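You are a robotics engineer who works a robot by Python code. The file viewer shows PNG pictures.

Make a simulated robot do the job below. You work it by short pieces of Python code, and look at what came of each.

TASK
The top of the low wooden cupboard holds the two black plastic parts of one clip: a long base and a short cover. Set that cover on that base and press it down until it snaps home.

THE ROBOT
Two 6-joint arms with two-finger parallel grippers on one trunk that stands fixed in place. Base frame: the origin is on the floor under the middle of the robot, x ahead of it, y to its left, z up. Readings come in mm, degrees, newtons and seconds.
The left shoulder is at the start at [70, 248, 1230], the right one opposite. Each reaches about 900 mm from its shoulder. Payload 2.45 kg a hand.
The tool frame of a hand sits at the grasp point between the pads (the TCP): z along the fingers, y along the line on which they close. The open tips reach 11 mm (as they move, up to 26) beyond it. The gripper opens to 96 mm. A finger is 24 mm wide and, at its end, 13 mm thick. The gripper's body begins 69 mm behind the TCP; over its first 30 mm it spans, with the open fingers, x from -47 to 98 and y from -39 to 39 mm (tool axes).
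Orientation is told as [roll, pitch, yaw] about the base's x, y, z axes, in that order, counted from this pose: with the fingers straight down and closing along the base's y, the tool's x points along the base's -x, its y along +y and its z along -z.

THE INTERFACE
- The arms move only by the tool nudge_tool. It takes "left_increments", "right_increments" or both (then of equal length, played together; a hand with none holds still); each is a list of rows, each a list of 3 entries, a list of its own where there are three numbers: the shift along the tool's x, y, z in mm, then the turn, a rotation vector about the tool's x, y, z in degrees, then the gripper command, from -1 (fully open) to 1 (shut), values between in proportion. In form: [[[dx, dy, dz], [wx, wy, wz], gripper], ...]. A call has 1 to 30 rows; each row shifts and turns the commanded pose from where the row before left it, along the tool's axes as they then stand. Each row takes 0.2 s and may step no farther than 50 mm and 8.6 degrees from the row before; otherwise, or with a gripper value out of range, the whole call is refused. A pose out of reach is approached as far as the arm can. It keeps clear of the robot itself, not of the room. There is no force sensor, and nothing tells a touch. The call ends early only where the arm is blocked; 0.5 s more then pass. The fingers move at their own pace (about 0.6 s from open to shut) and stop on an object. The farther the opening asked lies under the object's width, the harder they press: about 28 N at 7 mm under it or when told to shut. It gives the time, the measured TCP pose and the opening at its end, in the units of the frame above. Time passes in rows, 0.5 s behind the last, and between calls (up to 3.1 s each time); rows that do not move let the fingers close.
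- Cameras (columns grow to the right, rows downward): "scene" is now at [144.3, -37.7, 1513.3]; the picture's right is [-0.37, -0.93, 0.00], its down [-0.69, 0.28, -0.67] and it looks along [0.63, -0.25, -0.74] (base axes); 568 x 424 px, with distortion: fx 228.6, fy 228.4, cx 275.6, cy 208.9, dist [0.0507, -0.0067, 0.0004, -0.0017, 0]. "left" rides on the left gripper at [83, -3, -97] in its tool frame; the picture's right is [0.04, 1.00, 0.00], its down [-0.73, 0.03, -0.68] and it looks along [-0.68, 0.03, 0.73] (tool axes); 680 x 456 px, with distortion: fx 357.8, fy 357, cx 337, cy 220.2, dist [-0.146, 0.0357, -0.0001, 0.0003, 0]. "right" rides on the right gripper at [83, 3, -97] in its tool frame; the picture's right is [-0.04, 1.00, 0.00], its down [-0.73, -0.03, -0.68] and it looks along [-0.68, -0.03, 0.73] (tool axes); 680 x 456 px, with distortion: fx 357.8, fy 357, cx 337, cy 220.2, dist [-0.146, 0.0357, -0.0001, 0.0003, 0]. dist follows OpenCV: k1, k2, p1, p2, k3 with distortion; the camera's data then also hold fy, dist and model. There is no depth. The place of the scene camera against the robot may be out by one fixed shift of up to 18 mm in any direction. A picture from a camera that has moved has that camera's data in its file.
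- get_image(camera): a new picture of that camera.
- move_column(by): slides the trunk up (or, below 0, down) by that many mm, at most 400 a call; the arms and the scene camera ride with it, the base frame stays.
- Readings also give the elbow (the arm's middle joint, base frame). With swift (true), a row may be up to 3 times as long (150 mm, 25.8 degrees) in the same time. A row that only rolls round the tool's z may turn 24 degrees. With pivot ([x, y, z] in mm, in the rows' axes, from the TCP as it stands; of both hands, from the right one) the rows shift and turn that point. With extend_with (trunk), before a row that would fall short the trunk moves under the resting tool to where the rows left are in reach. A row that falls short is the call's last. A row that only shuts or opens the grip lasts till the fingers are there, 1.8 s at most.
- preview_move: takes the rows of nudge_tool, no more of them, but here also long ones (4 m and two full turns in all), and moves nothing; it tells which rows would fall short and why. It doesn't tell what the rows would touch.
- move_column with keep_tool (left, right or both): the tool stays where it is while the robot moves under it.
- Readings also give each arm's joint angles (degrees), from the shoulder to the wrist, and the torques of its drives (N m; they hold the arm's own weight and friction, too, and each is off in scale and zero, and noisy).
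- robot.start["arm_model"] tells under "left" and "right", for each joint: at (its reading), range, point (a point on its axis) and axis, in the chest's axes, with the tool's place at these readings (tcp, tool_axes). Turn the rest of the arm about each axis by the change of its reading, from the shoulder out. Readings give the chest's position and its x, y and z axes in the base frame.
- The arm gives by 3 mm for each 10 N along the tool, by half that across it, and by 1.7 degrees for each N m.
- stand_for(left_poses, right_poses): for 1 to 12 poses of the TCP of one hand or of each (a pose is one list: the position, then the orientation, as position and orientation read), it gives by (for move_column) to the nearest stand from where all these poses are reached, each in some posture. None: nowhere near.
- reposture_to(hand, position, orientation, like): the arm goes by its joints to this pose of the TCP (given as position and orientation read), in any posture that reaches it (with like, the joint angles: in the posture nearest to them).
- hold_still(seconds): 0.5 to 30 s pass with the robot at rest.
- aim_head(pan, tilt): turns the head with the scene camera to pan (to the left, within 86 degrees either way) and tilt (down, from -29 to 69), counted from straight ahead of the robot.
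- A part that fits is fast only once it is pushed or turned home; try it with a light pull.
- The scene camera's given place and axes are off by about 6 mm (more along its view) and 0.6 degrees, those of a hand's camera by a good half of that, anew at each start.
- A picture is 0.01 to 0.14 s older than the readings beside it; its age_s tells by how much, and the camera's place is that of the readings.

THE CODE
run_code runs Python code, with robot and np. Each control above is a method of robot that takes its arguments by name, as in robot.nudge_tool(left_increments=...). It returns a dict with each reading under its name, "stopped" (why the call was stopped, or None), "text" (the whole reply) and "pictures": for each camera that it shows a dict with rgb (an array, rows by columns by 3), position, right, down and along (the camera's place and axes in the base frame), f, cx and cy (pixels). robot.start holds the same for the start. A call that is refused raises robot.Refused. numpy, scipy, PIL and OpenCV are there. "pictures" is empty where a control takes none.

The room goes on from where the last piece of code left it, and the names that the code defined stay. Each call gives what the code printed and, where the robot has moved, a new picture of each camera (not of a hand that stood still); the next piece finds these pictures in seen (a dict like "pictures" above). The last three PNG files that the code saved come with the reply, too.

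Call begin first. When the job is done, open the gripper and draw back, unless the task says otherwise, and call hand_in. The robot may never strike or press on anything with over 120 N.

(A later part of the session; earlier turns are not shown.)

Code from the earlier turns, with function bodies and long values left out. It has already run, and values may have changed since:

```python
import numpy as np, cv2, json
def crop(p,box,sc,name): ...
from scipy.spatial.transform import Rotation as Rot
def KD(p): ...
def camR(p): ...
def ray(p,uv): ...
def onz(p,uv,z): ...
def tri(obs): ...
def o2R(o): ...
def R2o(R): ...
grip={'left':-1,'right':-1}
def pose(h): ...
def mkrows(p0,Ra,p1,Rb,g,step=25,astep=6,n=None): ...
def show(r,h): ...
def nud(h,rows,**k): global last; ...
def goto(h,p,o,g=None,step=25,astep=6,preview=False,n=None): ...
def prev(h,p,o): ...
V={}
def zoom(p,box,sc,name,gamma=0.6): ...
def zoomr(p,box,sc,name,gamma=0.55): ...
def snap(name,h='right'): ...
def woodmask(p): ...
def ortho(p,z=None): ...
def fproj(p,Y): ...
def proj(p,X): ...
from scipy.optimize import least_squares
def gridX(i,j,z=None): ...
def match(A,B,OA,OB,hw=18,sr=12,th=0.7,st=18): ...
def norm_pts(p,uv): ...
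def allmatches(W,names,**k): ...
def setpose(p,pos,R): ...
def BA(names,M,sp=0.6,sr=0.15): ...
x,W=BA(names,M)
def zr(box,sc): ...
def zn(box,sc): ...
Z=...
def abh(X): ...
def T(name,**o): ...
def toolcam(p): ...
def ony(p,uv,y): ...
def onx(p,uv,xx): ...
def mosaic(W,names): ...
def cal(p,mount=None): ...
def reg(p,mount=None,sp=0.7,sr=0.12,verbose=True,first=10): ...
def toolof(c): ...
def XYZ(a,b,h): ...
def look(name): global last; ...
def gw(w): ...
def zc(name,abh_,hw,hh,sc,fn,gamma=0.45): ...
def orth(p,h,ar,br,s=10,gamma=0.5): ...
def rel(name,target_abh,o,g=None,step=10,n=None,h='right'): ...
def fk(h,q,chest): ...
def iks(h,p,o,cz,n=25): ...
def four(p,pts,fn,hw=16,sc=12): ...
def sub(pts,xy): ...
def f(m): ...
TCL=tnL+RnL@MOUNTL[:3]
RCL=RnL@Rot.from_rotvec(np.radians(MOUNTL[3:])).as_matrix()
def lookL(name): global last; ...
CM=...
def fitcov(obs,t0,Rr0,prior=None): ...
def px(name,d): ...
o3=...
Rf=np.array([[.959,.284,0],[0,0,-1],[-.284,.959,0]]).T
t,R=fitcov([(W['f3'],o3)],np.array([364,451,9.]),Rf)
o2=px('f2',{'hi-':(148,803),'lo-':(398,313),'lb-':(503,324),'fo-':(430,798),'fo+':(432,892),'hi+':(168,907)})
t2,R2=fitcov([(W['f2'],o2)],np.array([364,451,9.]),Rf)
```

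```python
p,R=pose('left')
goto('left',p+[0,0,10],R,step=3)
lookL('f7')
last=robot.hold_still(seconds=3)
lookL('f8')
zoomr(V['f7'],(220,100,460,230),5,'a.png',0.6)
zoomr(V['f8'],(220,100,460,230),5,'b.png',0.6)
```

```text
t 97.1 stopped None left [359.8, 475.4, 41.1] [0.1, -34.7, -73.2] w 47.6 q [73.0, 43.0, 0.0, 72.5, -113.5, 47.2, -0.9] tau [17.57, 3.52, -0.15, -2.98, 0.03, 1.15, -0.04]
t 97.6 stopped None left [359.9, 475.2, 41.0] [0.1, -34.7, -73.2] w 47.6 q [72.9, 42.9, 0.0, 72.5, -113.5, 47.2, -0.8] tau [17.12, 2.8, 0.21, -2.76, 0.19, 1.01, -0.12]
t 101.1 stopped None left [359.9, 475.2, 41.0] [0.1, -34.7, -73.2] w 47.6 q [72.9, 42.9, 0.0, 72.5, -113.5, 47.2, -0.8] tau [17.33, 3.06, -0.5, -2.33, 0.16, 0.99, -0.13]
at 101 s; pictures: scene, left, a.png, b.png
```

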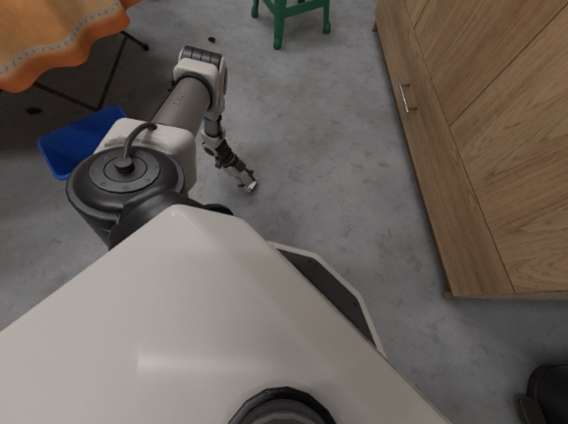

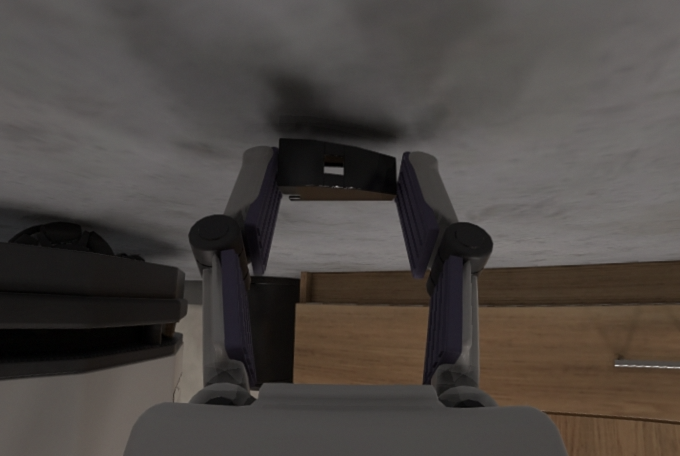

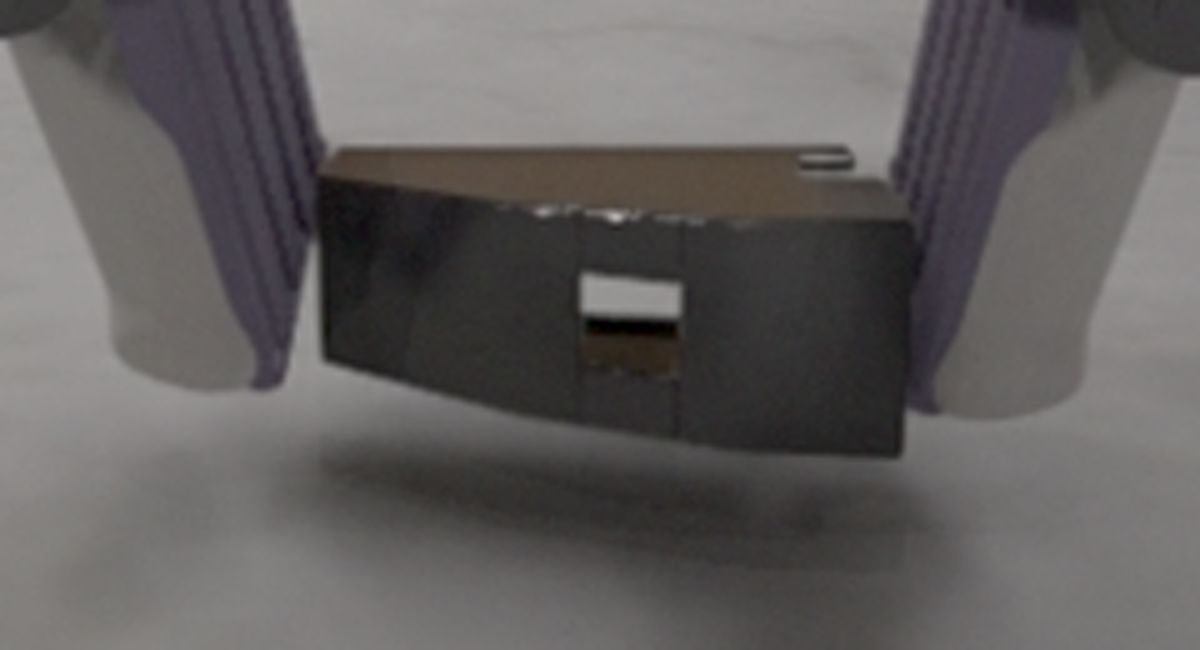

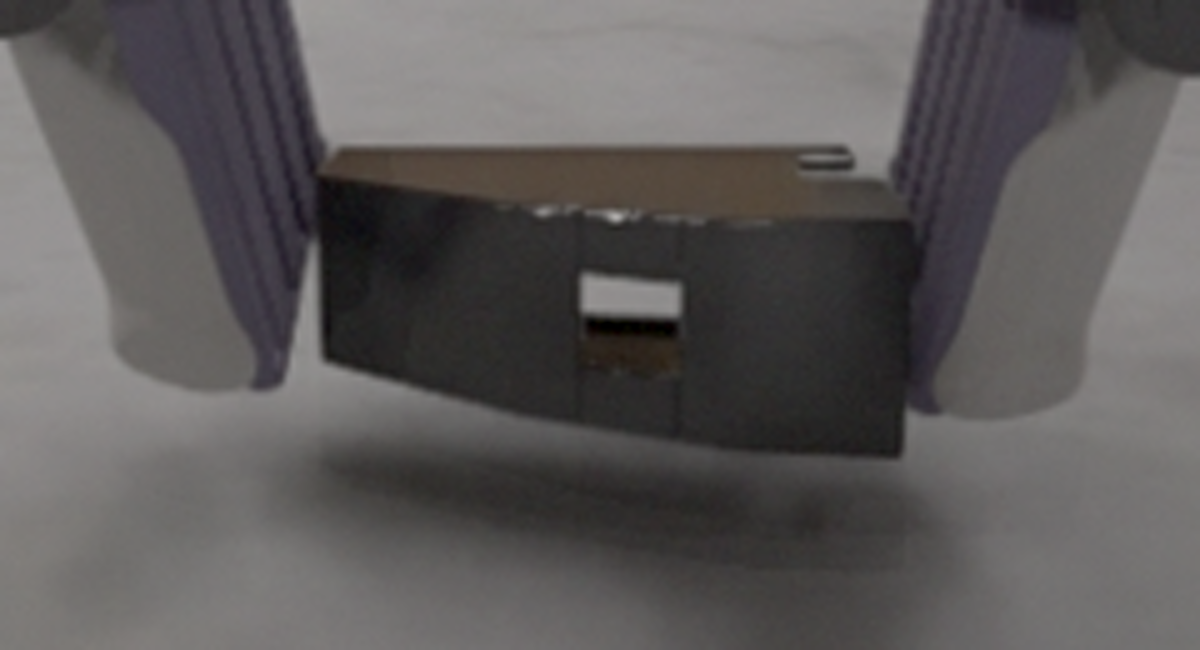

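```python
def pathrows(h,wps,step=25,astep=6,start=None):
    p0,Ra=pose(h) if start is None else start; rows=[]
    for p,o in wps:
        Rb=o if np.shape(o)==(3,3) else o2R(o)
        rows+=mkrows(p0,Ra,np.array(p,float),Rb,grip[h],step,astep); p0,Ra=np.array(p,float),Rb
    return rows
wps=[([380,460,70],[0,-35,-73]),([470,250,70],[0,-40,-85]),([530,-85,80],[0,-45,-95])]
rows=pathrows('left',wps,step=60,astep=20); print(len(rows)); print(robot.preview_move(left_increments=rows)['text'])
for cz in (620,560,530):
    iks('left',np.array([530,-85,80]),[0,-45,-95],cz,6)
    iks('left',np.array([530,-85,80]),[0,45,85],cz,6)
    iks('left',np.array([530,-85,28]),[0,55,85],cz,6)
```

```text
11
every row is in reach
left [530 -85  80] [0, -45, -95] cz 620
    [  75.  -19.    0.   52. -104.   40.   35.] elbow [404. 130. 498.]
    [  75.  -19.    0.   52.   76.  -40. -145.] elbow [404. 130. 498.]
left [530 -85  80] [0, 45, 85] cz 620
    [ 75. -19.   0.  52.  76. -40.  35.] elbow [404. 130. 498.]
    [  75.  -19.    0.   52. -104.   40. -145.] elbow [404. 130. 498.]
left [530 -85  28] [0, 55, 85] cz 620
left [530 -85  80] [0, -45, -95] cz 560
    [ 86. -21.   0.  66. -96.  42.  30.] elbow [417. 116. 507.]
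    [  86.  -21.    0.   66.   84.  -42. -150.] elbow [417. 116. 507.]
left [530 -85  80] [0, 45, 85] cz 560
    [ 86. -21.   0.  66.  84. -42.  30.] elbow [417. 116. 507.]
    [  86.  -21.    0.   66.  -96.   42. -150.] elbow [417. 116. 507.]
left [530 -85  28] [0, 55, 85] cz 560
    [ 71. -16.   0.  48.  80. -50.  30.] elbow [402. 147. 417.]
    [  71.  -16.    0.   48. -100.   50. -150.] elbow [402. 147. 417.]
left [530 -85  80] [0, -45, -95] cz 530
    [ 91. -22.   0.  72. -94.  43.  28.] elbow [417. 109. 509.]
    [  91.  -22.    0.   72.   86.  -43. -152.] elbow [417. 109. 509.]
left [530 -85  80] [0, 45, 85] cz 530
    [ 91. -22.   0.  72.  86. -43.  28.] elbow [417. 109. 509.]
    [  91.  -22.    0.   72.  -94.   43. -152.] elbow [417. 109. 509.]
left [530 -85  28] [0, 55, 85] cz 530
    [ 78. -17.   0.  57.  84. -50.  27.] elbow [413. 141. 425.]
    [  78.  -17.    0.   57.  -96.   50. -153.] elbow [413. 141. 425.]
at 101 s; pictures: scene
```

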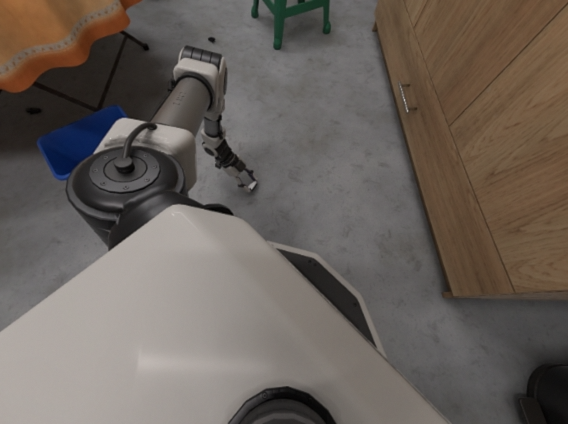

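```python
for ps in [[530,-95,32,0,0,-5],[530,-95,32,0,0,175],[545,-110,32,0,0,-5],[500,-110,32,0,0,-5]]:
    print(ps,robot.stand_for(right_poses=[ps,ps[:2]+[100]+ps[3:]])['text'])
def run(h,rows):
    for i in range(0,len(rows),30):
        r=nud(h,rows[i:i+30])
        if r['stopped']: print(r['text']); break
run('left',pathrows('left',[([365,470,70],[0,-35,-73]),([470,250,70],[0,-38,-85]),([530,-50,80],[0,-45,-95])],step=18,astep=4))
last=robot.aim_head(pan=-5,tilt=60)
lookL('f9')
```

```text
[530, -95, 32, 0, 0, -5] by: -100.0
[530, -95, 32, 0, 0, 175] by: -100.0
[545, -110, 32, 0, 0, -5] by: -100.0
[500, -110, 32, 0, 0, -5] by: -100.0
t 107.5 stopped None left [517.2, 15.2, 79.5] [-0.1, -43.4, -93.0] w 47.6 q [80.1, -9.9, 0.0, 67.9, -96.6, 41.9, 17.8] tau [28.44, -1.74, 0.32, -5.4, 0.5, 1.26, -0.11]
t 108.7 stopped None left [530.5, -48.3, 80.5] [0.1, -44.9, -95.3] w 47.6 q [76.9, -15.5, 0.0, 57.3, -102.0, 42.0, 28.9] tau [28.38, -1.68, -0.19, -6.24, 0.47, 1.17, -0.09]
t 110.8 stopped None left [530.7, -48.0, 80.6] [0.1, -44.9, -95.3] w 47.6 q [76.9, -15.4, 0.0, 57.4, -101.9, 42.0, 28.8] tau [28.53, -3.03, -0.07, -5.55, 0.42, 1.06, -0.05]
at 111 s; pictures: scene, left
```

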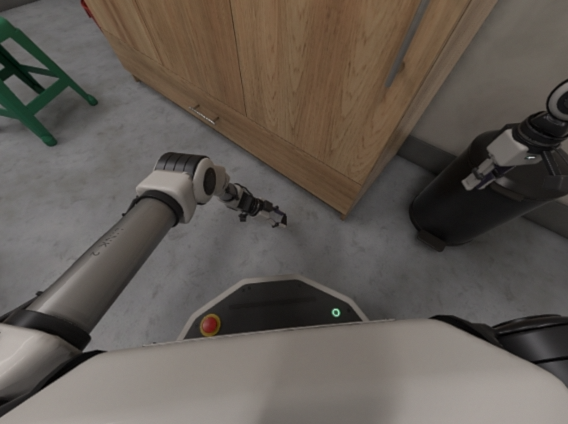

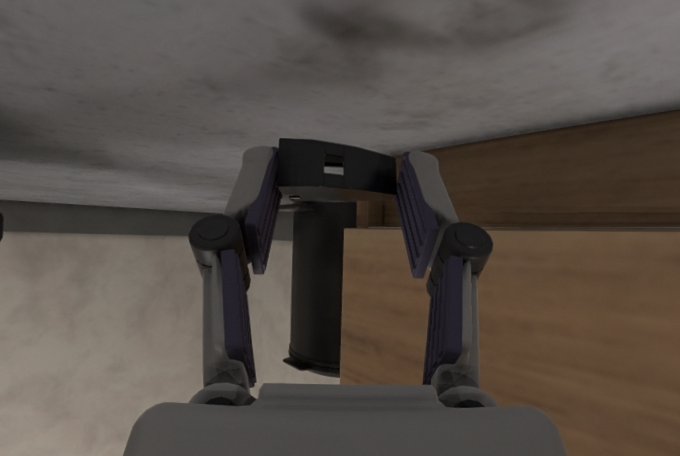

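```python
rows=[[[0,0,0],[0,0,7.5],grip['left']]]*24
print(robot.preview_move(left_increments=rows)['text'])
nud('left',rows)
last=robot.move_column(by=-70,keep_tool='left')
lookL('f10')
zoomr(V['f10'],(220,100,460,230),5,'a.png',0.6); Z['f10']=zr((220,100,460,230),5)
o8=px('f10',{'hi+':(903,457),'lo-':(319,177),'lo+':(324,360),'lb-':(340,149),'fo-':(848,148),'h1-':(683,281),'h2-':(581,272),'h1+':(682,377),'h2+':(582,367)})
tcl=setpose(V['f8'],TCL,RCL)
pL,RL=np.array([361.5,474.5,30.]),o2R([0,-35,-73.3])
tg,Rg=fitcov([(tcl,o8)],RL.T@(np.array([365,451.7,9])-pL),RL.T@Rf); print(tg,'\n',Rg)
print(R2o(np.array([[np.cos(np.radians(175)),-np.sin(np.radians(175)),0],[np.sin(np.radians(175)),np.cos(np.radians(175)),0],[0,0,1]])@Rg.T))
```

```text
every row is in reach
t 116.0 stopped None left [530.2, -49.9, 80.5] [0.1, 45.0, 84.7] w 47.6 q [76.8, -15.5, 0.0, 57.1, -102.2, 41.9, -150.7] tau [27.32, -2.48, -0.43, -5.41, 0.38, 1.2, -0.09]
t 118.3 stopped None left [531.3, -50.2, 81.6] [0.1, 45.0, 85.1] w 47.6 q [89.5, -17.8, 0.0, 72.3, -94.9, 43.8, -155.7] tau [28.68, -1.46, -0.22, -5.89, 0.35, 1.11, -0.01]
rms px 0.73 sd [0.23 0.07 0.29 0.28 0.36 0.19]
[-6.75 -3.44 31.48] 
 [[-0.02  0.6   0.8 ]
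 [ 1.   -0.02  0.04]
 [ 0.04  0.8  -0.6 ]]
[ 3.75 53.15 87.13]
at 118 s; pictures: scene, right, left, a.png
```

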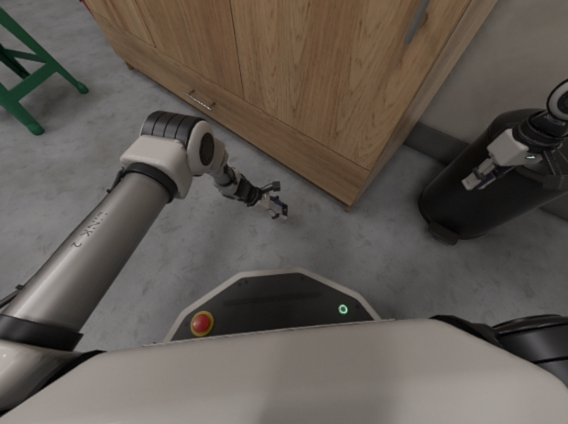

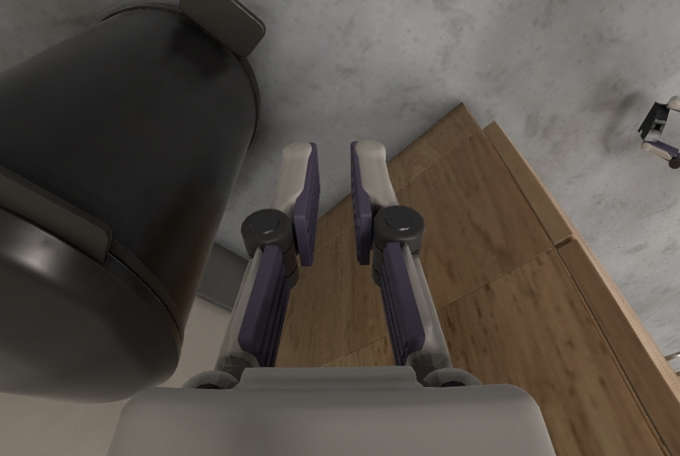

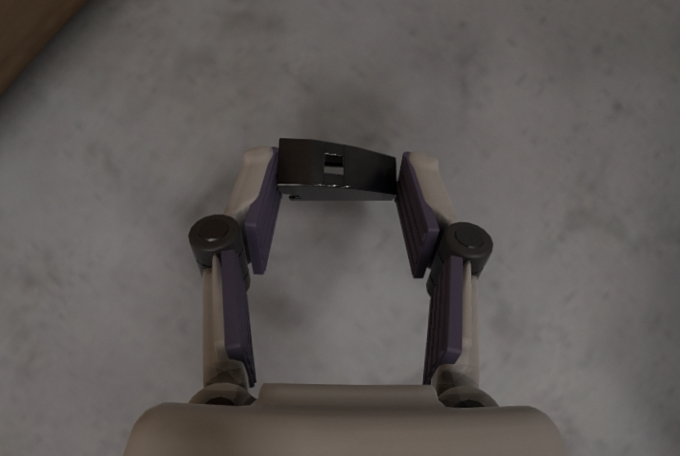

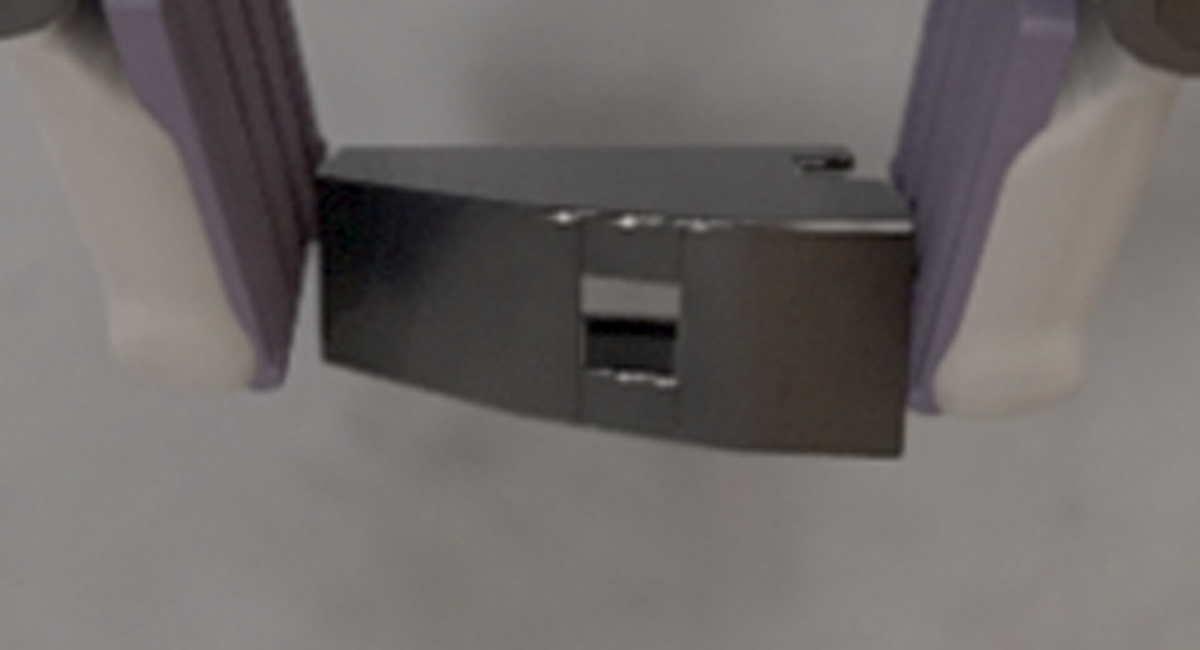

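```python
wps=[([535,-85,60],[2,53.5,86]),([535,-85,36],[2,53.5,86])]
print(robot.preview_move(left_increments=pathrows('left',wps+[([535,-85,26],[2,53.5,86])],step=10,astep=3))['text'])
run('left',pathrows('left',wps,step=10,astep=3))
lookL('f11')
goto('left',[535,-85,26.5],[2,53.5,86],step=3)
lookL('f12')
zoomr(V['f12'],(220,100,460,230),5,'a.png',0.6)
```

```text
every row is in reach
t 120.3 stopped None left [534.0, -85.3, 36.4] [1.9, 53.8, 85.5] w 47.6 q [75.5, -16.5, 0.0, 52.5, -100.2, 50.0, -148.7] tau [27.76, -2.71, -0.4, -7.05, 0.51, 1.06, -0.08]
t 120.8 stopped None left [533.9, -85.3, 36.1] [1.9, 53.8, 85.5] w 47.6 q [75.5, -16.5, 0.0, 52.5, -100.2, 49.9, -148.8] tau [29.27, -3.35, -0.25, -7.33, 0.36, 1.23, 0.05]
t 122.1 stopped None left [534.6, -84.7, 26.0] [2.1, 53.8, 86.2] w 47.6 q [73.6, -16.2, 0.0, 49.8, -101.2, 49.7, -147.5] tau [27.31, -3.45, -0.12, -7.77, 0.45, 1.22, -0.09]
t 122.6 stopped None left [534.6, -84.8, 26.1] [2.0, 53.7, 86.2] w 47.6 q [73.6, -16.2, 0.0, 49.8, -101.2, 49.7, -147.5] tau [28.63, -3.69, 0.29, -6.4, 0.53, 1.17, -0.14]
at 123 s; pictures: scene, left, a.png
```

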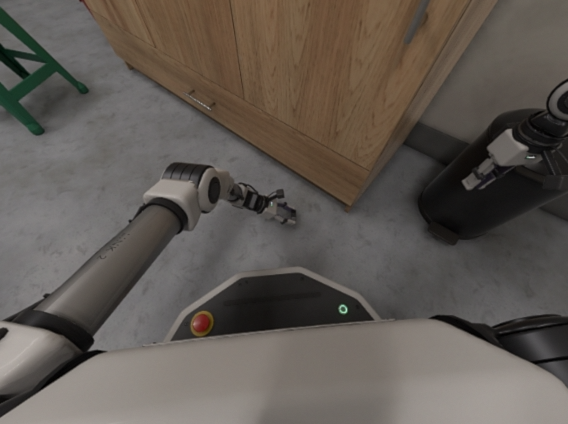

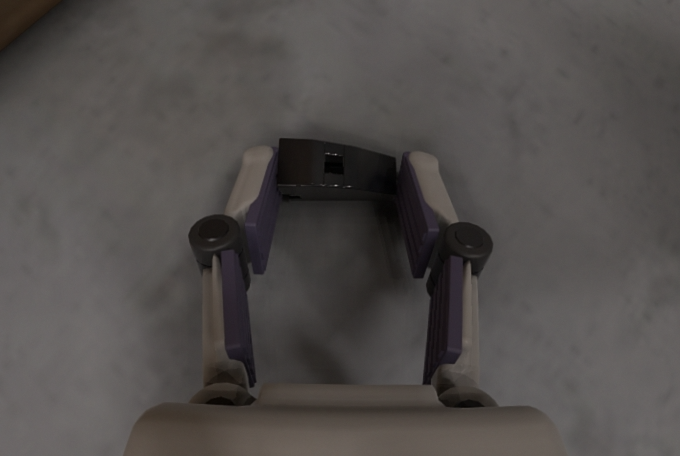

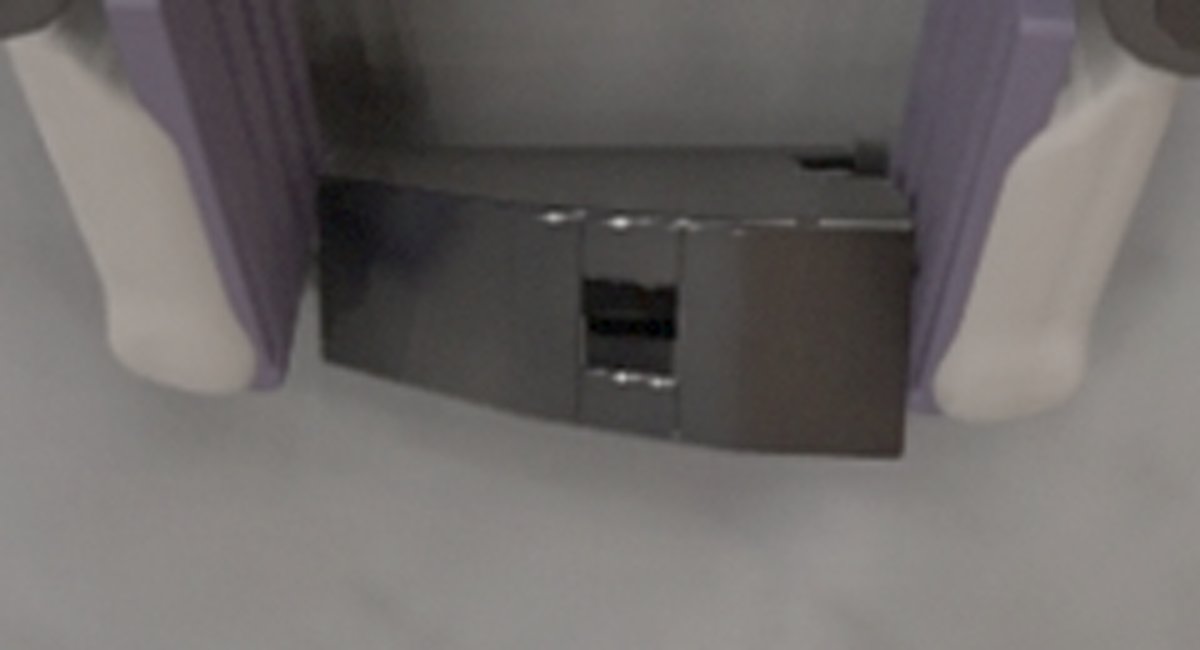

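```python
nud('left',[[[0,0,0],[0,0,0],gw(52)]])
nud('left',[[[0,0,0],[0,0,0],gw(66)]]); grip['left']=gw(66)
lookL('f13')
zoomr(V['f13'],(220,100,460,230),5,'a.png',0.6); Z['f13']=zr((220,100,460,230),5)
goto('left',[537,-50,70],[2,53.5,86],step=10)
lookL('f14')
```

```text
t 123.2 stopped None left [534.7, -84.0, 28.0] [2.1, 53.1, 86.2] w 52.4 q [74.0, -16.4, 0.0, 50.5, -101.2, 49.2, -147.5] tau [28.66, -3.94, -0.07, -6.53, 0.47, 1.18, -0.1]
t 123.8 stopped None left [534.9, -84.1, 27.7] [2.3, 53.7, 86.3] w 66.6 q [73.7, -16.2, 0.0, 49.9, -101.3, 49.6, -147.4] tau [27.76, -2.65, 0.28, -6.94, 0.52, 1.14, -0.07]
t 124.3 stopped None left [534.9, -84.1, 27.6] [2.3, 53.7, 86.3] w 66.6 q [73.6, -16.2, 0.0, 49.9, -101.3, 49.6, -147.4] tau [28.6, -3.16, 0.13, -6.38, 0.38, 1.35, -0.07]
t 125.9 stopped None left [536.3, -49.5, 70.3] [1.1, 53.1, 85.6] w 66.6 q [83.4, -14.5, 0.0, 64.6, -96.4, 51.1, -155.3] tau [28.67, -1.15, -0.1, -6.91, 0.37, 1.31, 0.09]
t 126.4 stopped None left [536.3, -49.7, 70.1] [1.2, 53.1, 85.6] w 66.6 q [83.3, -14.5, 0.0, 64.4, -96.6, 51.2, -155.1] tau [28.4, -2.29, -0.09, -6.21, 0.43, 1.32, -0.07]
at 126 s; pictures: scene, left, a.png
```

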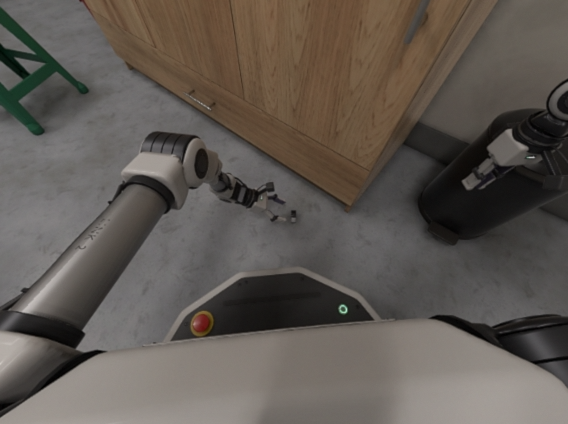

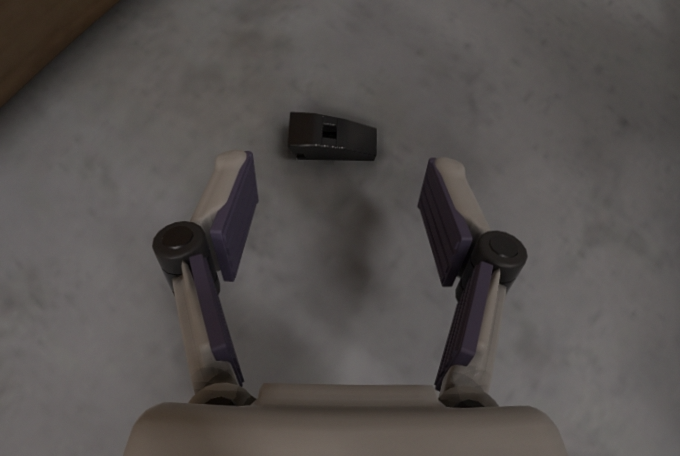

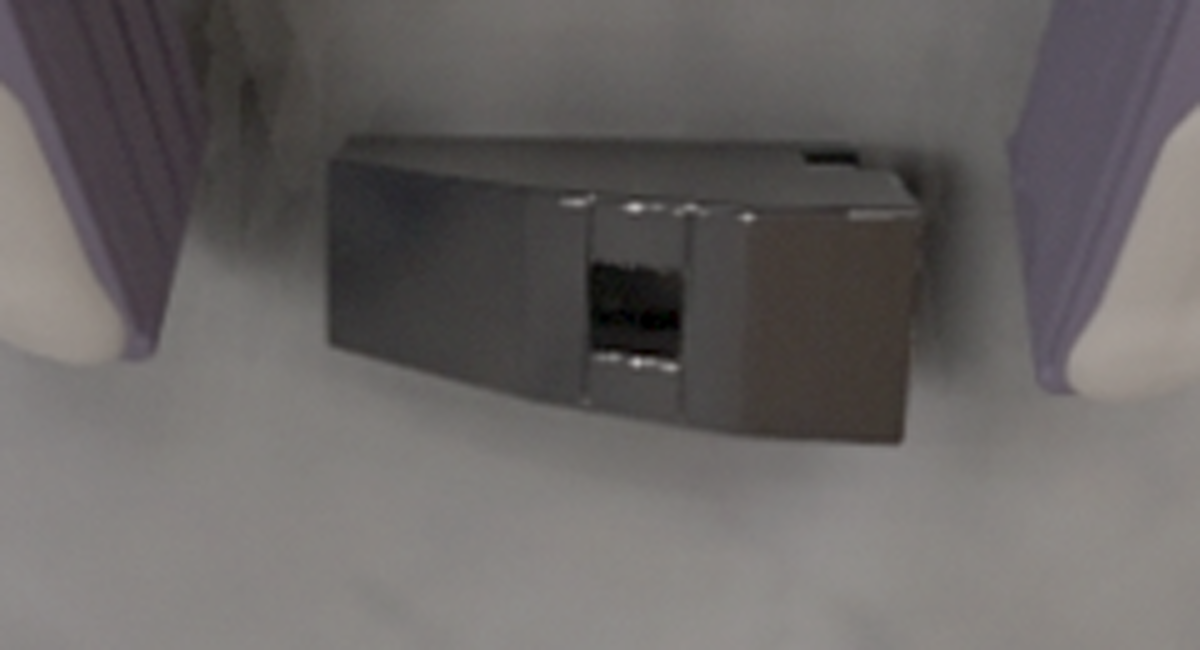

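```python
o13=px('f13',{'hi-':(921,210),'hi+':(903,443),'lo-':(329,158),'lo+':(328,344),'lb-':(348,136),'fo-':(856,142),'h1-':(686,268),'h2-':(591,261),'h1+':(682,365),'h2+':(590,355)})
tf,Rff=fitcov([(W['f13'],o13)],np.array([537,-103,0.]),Rot.from_euler('z',174,degrees=True).as_matrix()); print(tf,Rot.from_matrix(Rff).as_euler('xyz',degrees=True))
run('left',pathrows('left',[([545,120,110],[0,45,88])],step=20))
nud('left',[[[0,0,0],[0,0,-15],-1]]*12); grip['left']=-1
wps=[([400,-350,300],[0,0,0]),([440,-190,230],[0,0,0]),([510,-105,120],[0,0,-6]),([540,-103,32],[0,0,-6])]
rows=pathrows('right',wps,step=30); print(len(rows)); print(robot.preview_move(right_increments=rows)['text'])
for p_,o_ in wps: iks('right',np.array(p_),o_,550,6)
```

```text
rms px 0.55 sd [0.08 0.13 0.32 0.34 0.28 0.16]
[ 534.99 -105.92    1.39] [  0.35   0.94 174.24]
t 128.6 stopped None left [545.7, 120.2, 109.4] [0.5, 45.0, 88.2] w 66.6 q [94.7, 2.2, 0.0, 81.0, -107.3, 47.5, -161.3] tau [29.92, -0.43, 0.43, -4.07, 0.21, 1.03, -0.03]
t 131.5 stopped None left [543.7, 118.7, 108.3] [-0.6, -45.3, -91.6] w 96.0 q [94.5, 2.2, 0.0, 80.8, -107.3, 47.8, 18.9] tau [28.69, -1.22, -0.27, -4.51, 0.15, 1.27, -0.07]
22
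every row is in reach
right [ 400 -350  300] [0, 0, 0] cz 550
    [142.  31.   0. 130. -74. -25.  52.] elbow [ 290. -442.  785.]
    [ 142.   31.    0.  130.  106.   25. -128.] elbow [ 290. -442.  785.]
right [ 440 -190  230] [0, 0, 0] cz 550
    [ 126.  -14.    0.  122. -115.    9.  126.] elbow [ 381. -157.  742.]
    [126. -14.   0. 122.  65.  -9. -54.] elbow [ 381. -157.  742.]
right [ 510 -105  120] [0, 0, -6] cz 550
    [107. -22.   0.  94.  29. -13.  -1.] elbow [ 411. -108.  623.]
right [ 540 -103   32] [0, 0, -6] cz 550
    [ 91. -17.   0.  75.   2. -16.  21.] elbow [ 428. -135.  529.]
at 132 s; pictures: scene, left
```

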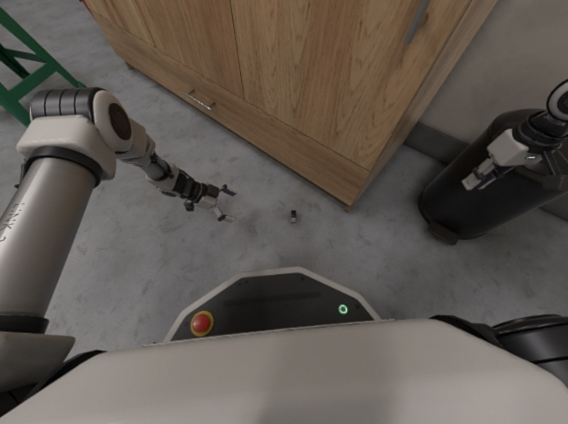

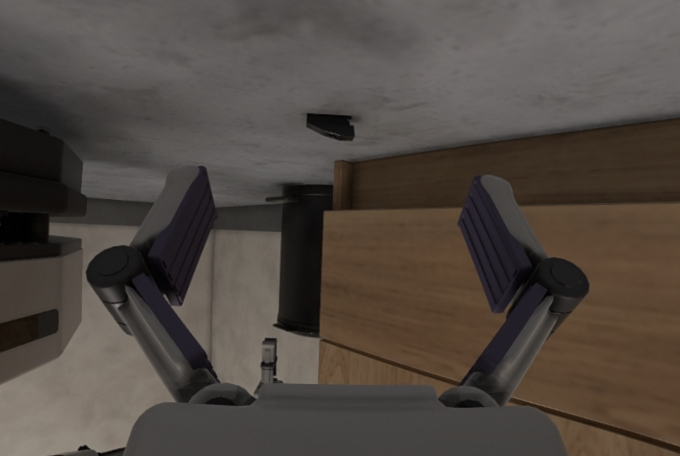

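```python
grip['right']=gw(34)
run('right',pathrows('right',wps[:2],step=20))
print(last['right_elbow'])
run('right',pathrows('right',wps[2:3],step=15))
print(last['right_elbow'])
```

```text
t 135.7 stopped None right [439.5, -191.9, 230.1] [-0.3, 0.1, 0.1] w 33.8 q [126.5, -14.3, 0.0, 122.3, -111.7, 8.7, 123.3] tau [26.76, 2.24, 0.38, -1.19, -0.03, 0.02, -0.13]
[383.2, -154.3, 740.7]
t 138.4 stopped None right [508.2, -104.5, 119.1] [1.0, -0.5, -5.9] w 33.8 q [107.4, -22.0, 0.0, 95.7, -143.4, 11.6, 171.0] tau [30.99, 2.73, 0.66, -1.99, 0.04, -0.11, -0.14]
[412.5, -106.6, 629.3]
at 138 s; pictures: scene, right
```

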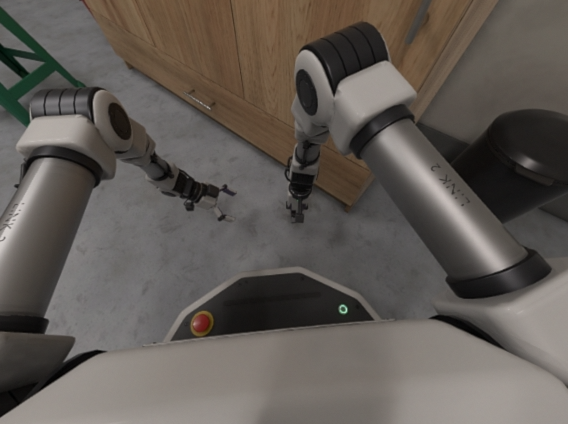

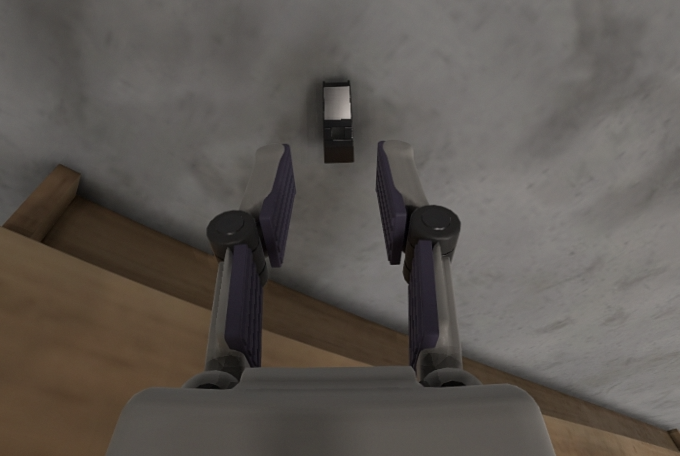

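```python
last=robot.reposture_to(hand='right',position=[510,-108,120],orientation=[0,0,-6],like=[107,-22,0,94,29,-13,-1]); show(last,'right')
prev('right',[540,-106,32],[0,0,-6])
```

```text
t 142.9 stopped None right [510.4, -109.0, 120.1] [0.0, 0.0, -6.1] w 33.8 q [105.7, -21.2, 0.0, 93.9, 28.4, -11.9, -1.4] tau [30.74, 1.27, 0.42, -1.5, -0.19, -0.08, -0.11]
[540, -106, 32] [0, 0, -6] every row is in reach
at 143 s; pictures: scene, right
```

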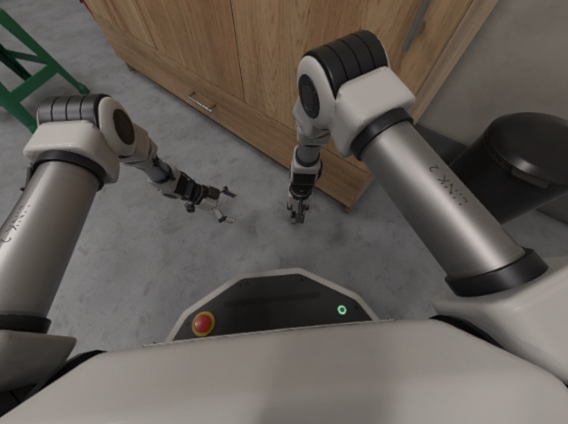

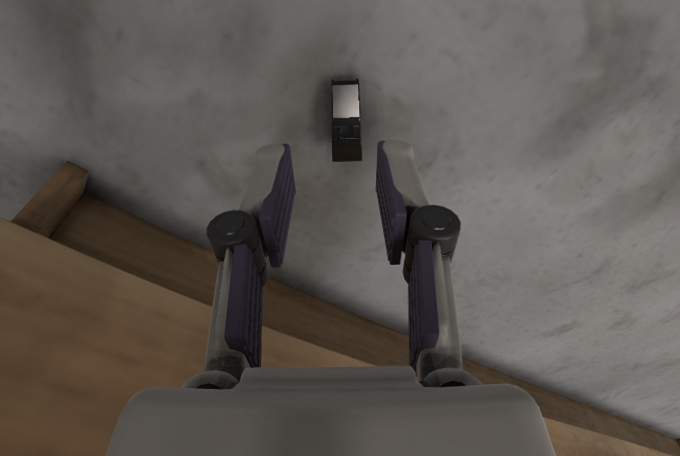

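```python
def lookR(name):
    global last
    last=robot.hold_still(seconds=0.5); snap(name); W[name]=cal(V[name]); show(last,'right')
goto('right',[543,-106.5,62],[0,0,-6],step=10)
lookR('r1')
u=proj(W['r1'],[533,-106,12])[0].astype(int); bx=(u[0]-55,u[1]-70,u[0]+55,u[1]+70); Z['r1']=zr(bx,8)
zoomr(V['r1'],bx,8,'a.png',0.55)
```

```text
t 144.9 stopped None right [542.0, -105.6, 61.6] [0.0, 0.1, -6.0] w 33.8 q [94.9, -17.7, 0.0, 78.8, 5.6, -15.8, 18.3] tau [32.64, 0.46, 0.92, -2.53, -0.01, 0.06, -0.14]
t 145.4 stopped None right [542.0, -105.5, 61.7] [0.0, 0.0, -6.0] w 33.8 q [94.9, -17.7, 0.0, 78.8, 5.7, -15.7, 18.2] tau [32.65, 0.54, 0.47, -2.36, -0.05, -0.06, -0.13]
at 145 s; pictures: scene, right, a.png
```

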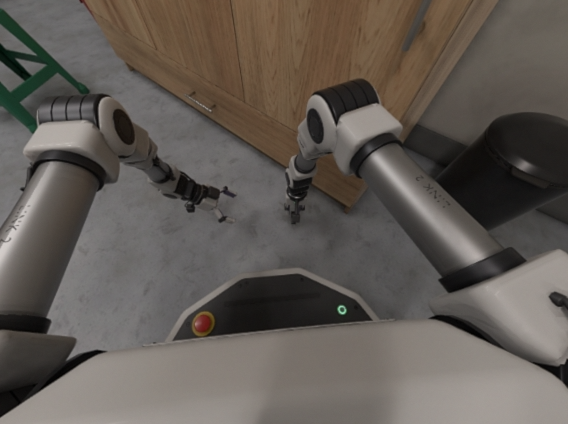

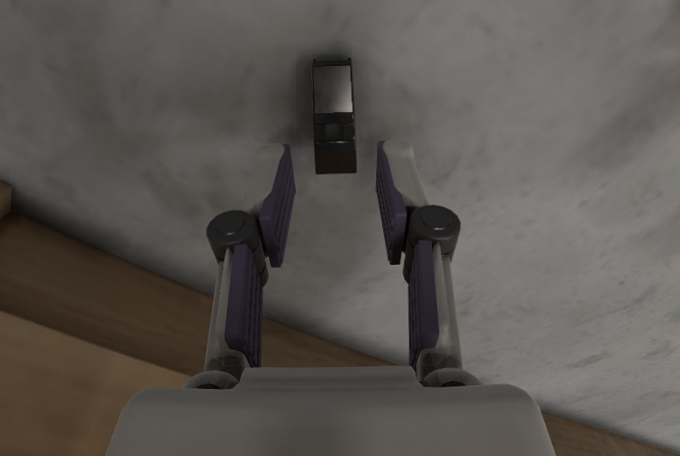

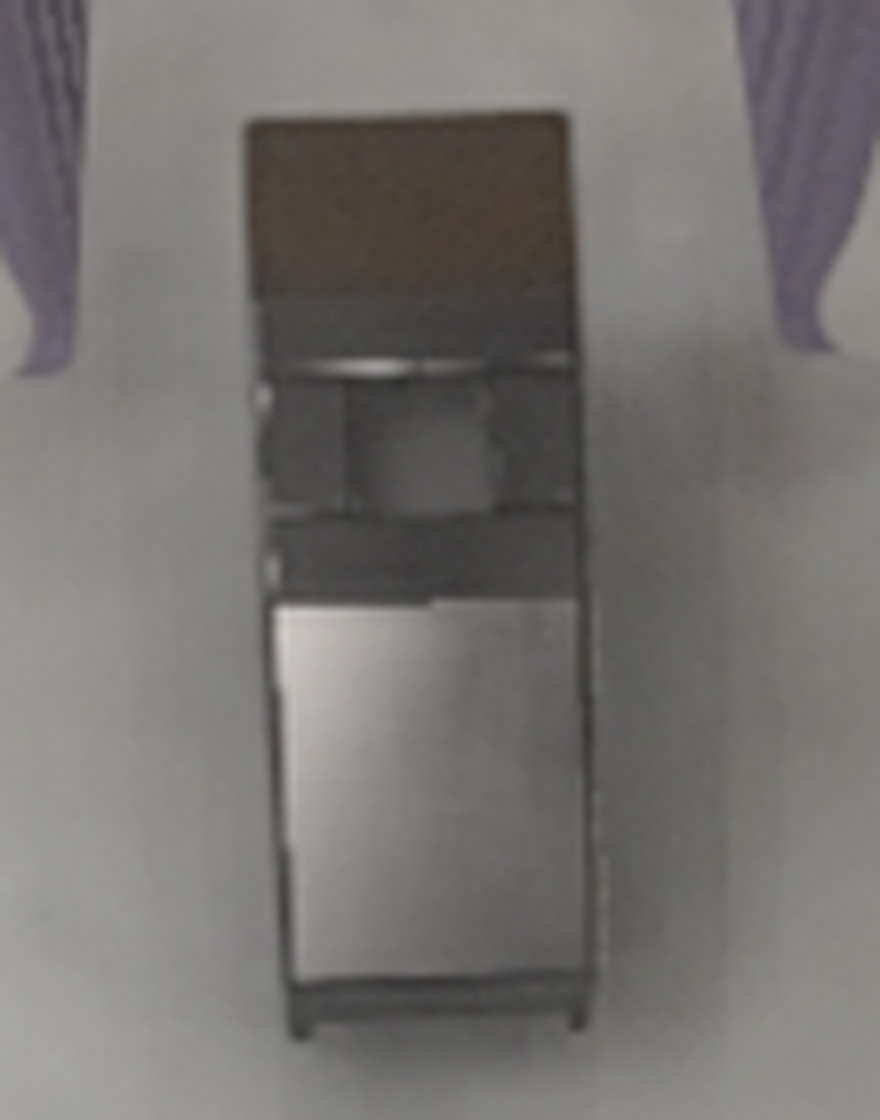

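```python
o1=px('r1',{'hi-':(246,119),'hi+':(570,111),'lo-':(287,985),'lo+':(597,975),'lb-':(290,1041),'lb+':(589,1033),'h1-':(346,378),'h1+':(492,374),'h2-':(350,515),'h2+':(497,512)})
tf,Rff=fitcov([(W['r1'],o1)],np.array([535,-106,0.]),Rot.from_euler('z',174,degrees=True).as_matrix(),prior=np.array([5,5,2,.3,.3,5])); e=Rot.from_matrix(Rff).as_euler('xyz',degrees=True); print(tf,e)
pt,Rt=toolof(W['r1']); print(pt,R2o(Rt))
yaw=e[2]-180; Rb=o2R([0,0,yaw])
tgt=tf+Rff@np.array([-9.5,0,0])+Rb[:,1]*0.3; tgt[2]=tf[2]+31.5; print(tgt,yaw)
nud('right',mkrows(pt,Rt,tgt,Rb,grip['right'],5,3))
lookR('r2')
bx=(265,95,405,245); Z['r2']=zr(bx,7); zoomr(V['r2'],bx,7,'a.png',0.55)
goto('left',[543,30,62],[0,-42,-92],preview=True)
```

```text
rms px 0.63 sd [0.15 0.09 0.29 0.26 0.25 0.16]
[ 536.09 -106.01   -0.47] [  0.06   0.42 173.82]
[ 543.24 -106.52   62.31] [ 0.05 -0.01 -6.09]
[ 545.57 -106.74   31.03] -6.178141425748009
t 147.2 stopped None right [544.4, -105.7, 29.6] [0.0, 0.1, -6.0] w 33.8 q [89.6, -16.6, 0.0, 73.0, -0.2, -16.4, 22.9] tau [32.15, 0.54, 0.76, -2.2, -0.17, -0.18, -0.14]
t 147.7 stopped None right [544.5, -105.7, 29.7] [0.0, 0.1, -6.0] w 33.8 q [89.6, -16.6, 0.0, 73.1, -0.2, -16.3, 22.9] tau [33.21, -0.4, -0.12, -3.12, -0.04, 0.0, -0.13]
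every row is in reach
at 148 s; pictures: scene, right, a.png
```

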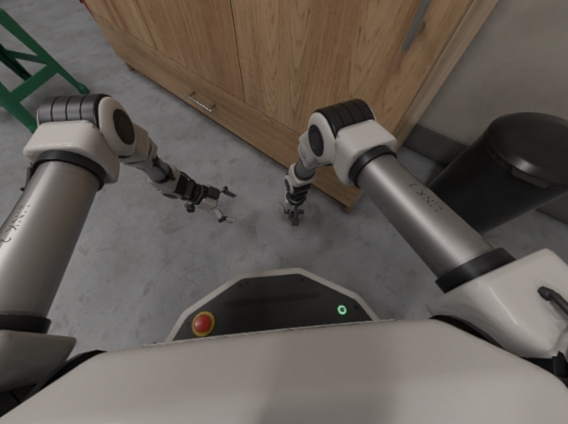

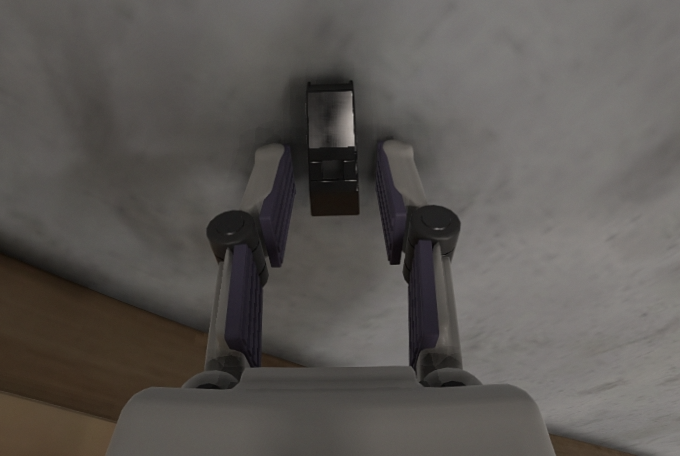

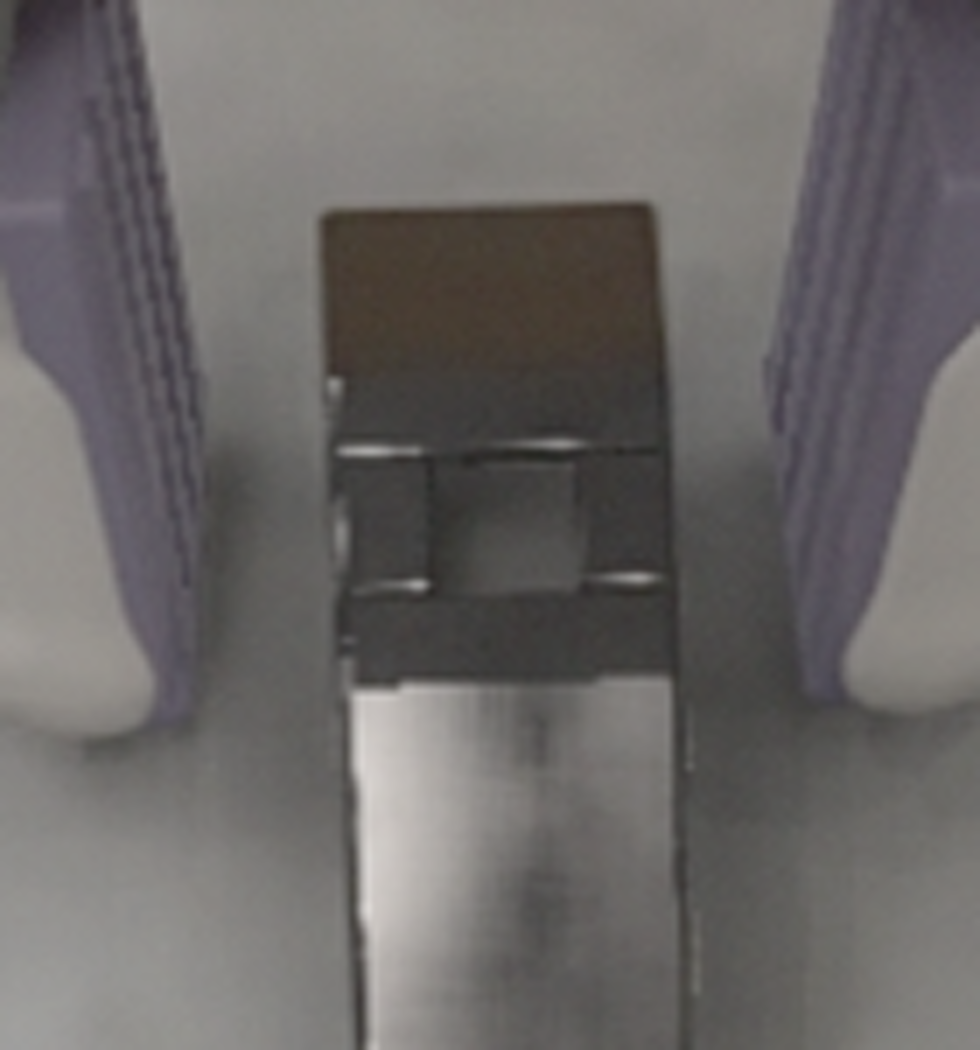

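```python
goto('left',[540,-5,55],[0,-42,-92],step=15)
lookL('s1')
u=proj(W['s1'],[538,-106,20])[0].astype(int); bxs=(u[0]-70,u[1]-50,u[0]+70,u[1]+50); Z['s1']=zr(bxs,8)
zoomr(V['s1'],bxs,8,'a.png',0.55)
bx=(275,70,395,230); Z['r2']=zr(bx,7); zoomr(V['r2'],bx,7,'b.png',0.55)
```

```text
t 150.0 stopped None left [539.6, -4.5, 54.8] [-0.1, -41.7, -91.9] w 96.0 q [85.4, -13.0, 0.0, 69.5, -97.5, 40.1, 24.2] tau [29.46, -2.8, 0.31, -5.8, 0.44, 0.95, -0.02]
t 150.5 stopped None left [539.5, -4.3, 54.7] [0.0, -41.7, -91.9] w 96.0 q [85.4, -13.0, 0.0, 69.6, -97.4, 40.1, 24.0] tau [28.56, -1.72, 0.27, -5.1, 0.29, 0.97, -0.06]
at 150 s; pictures: scene, left, a.png, b.png
```

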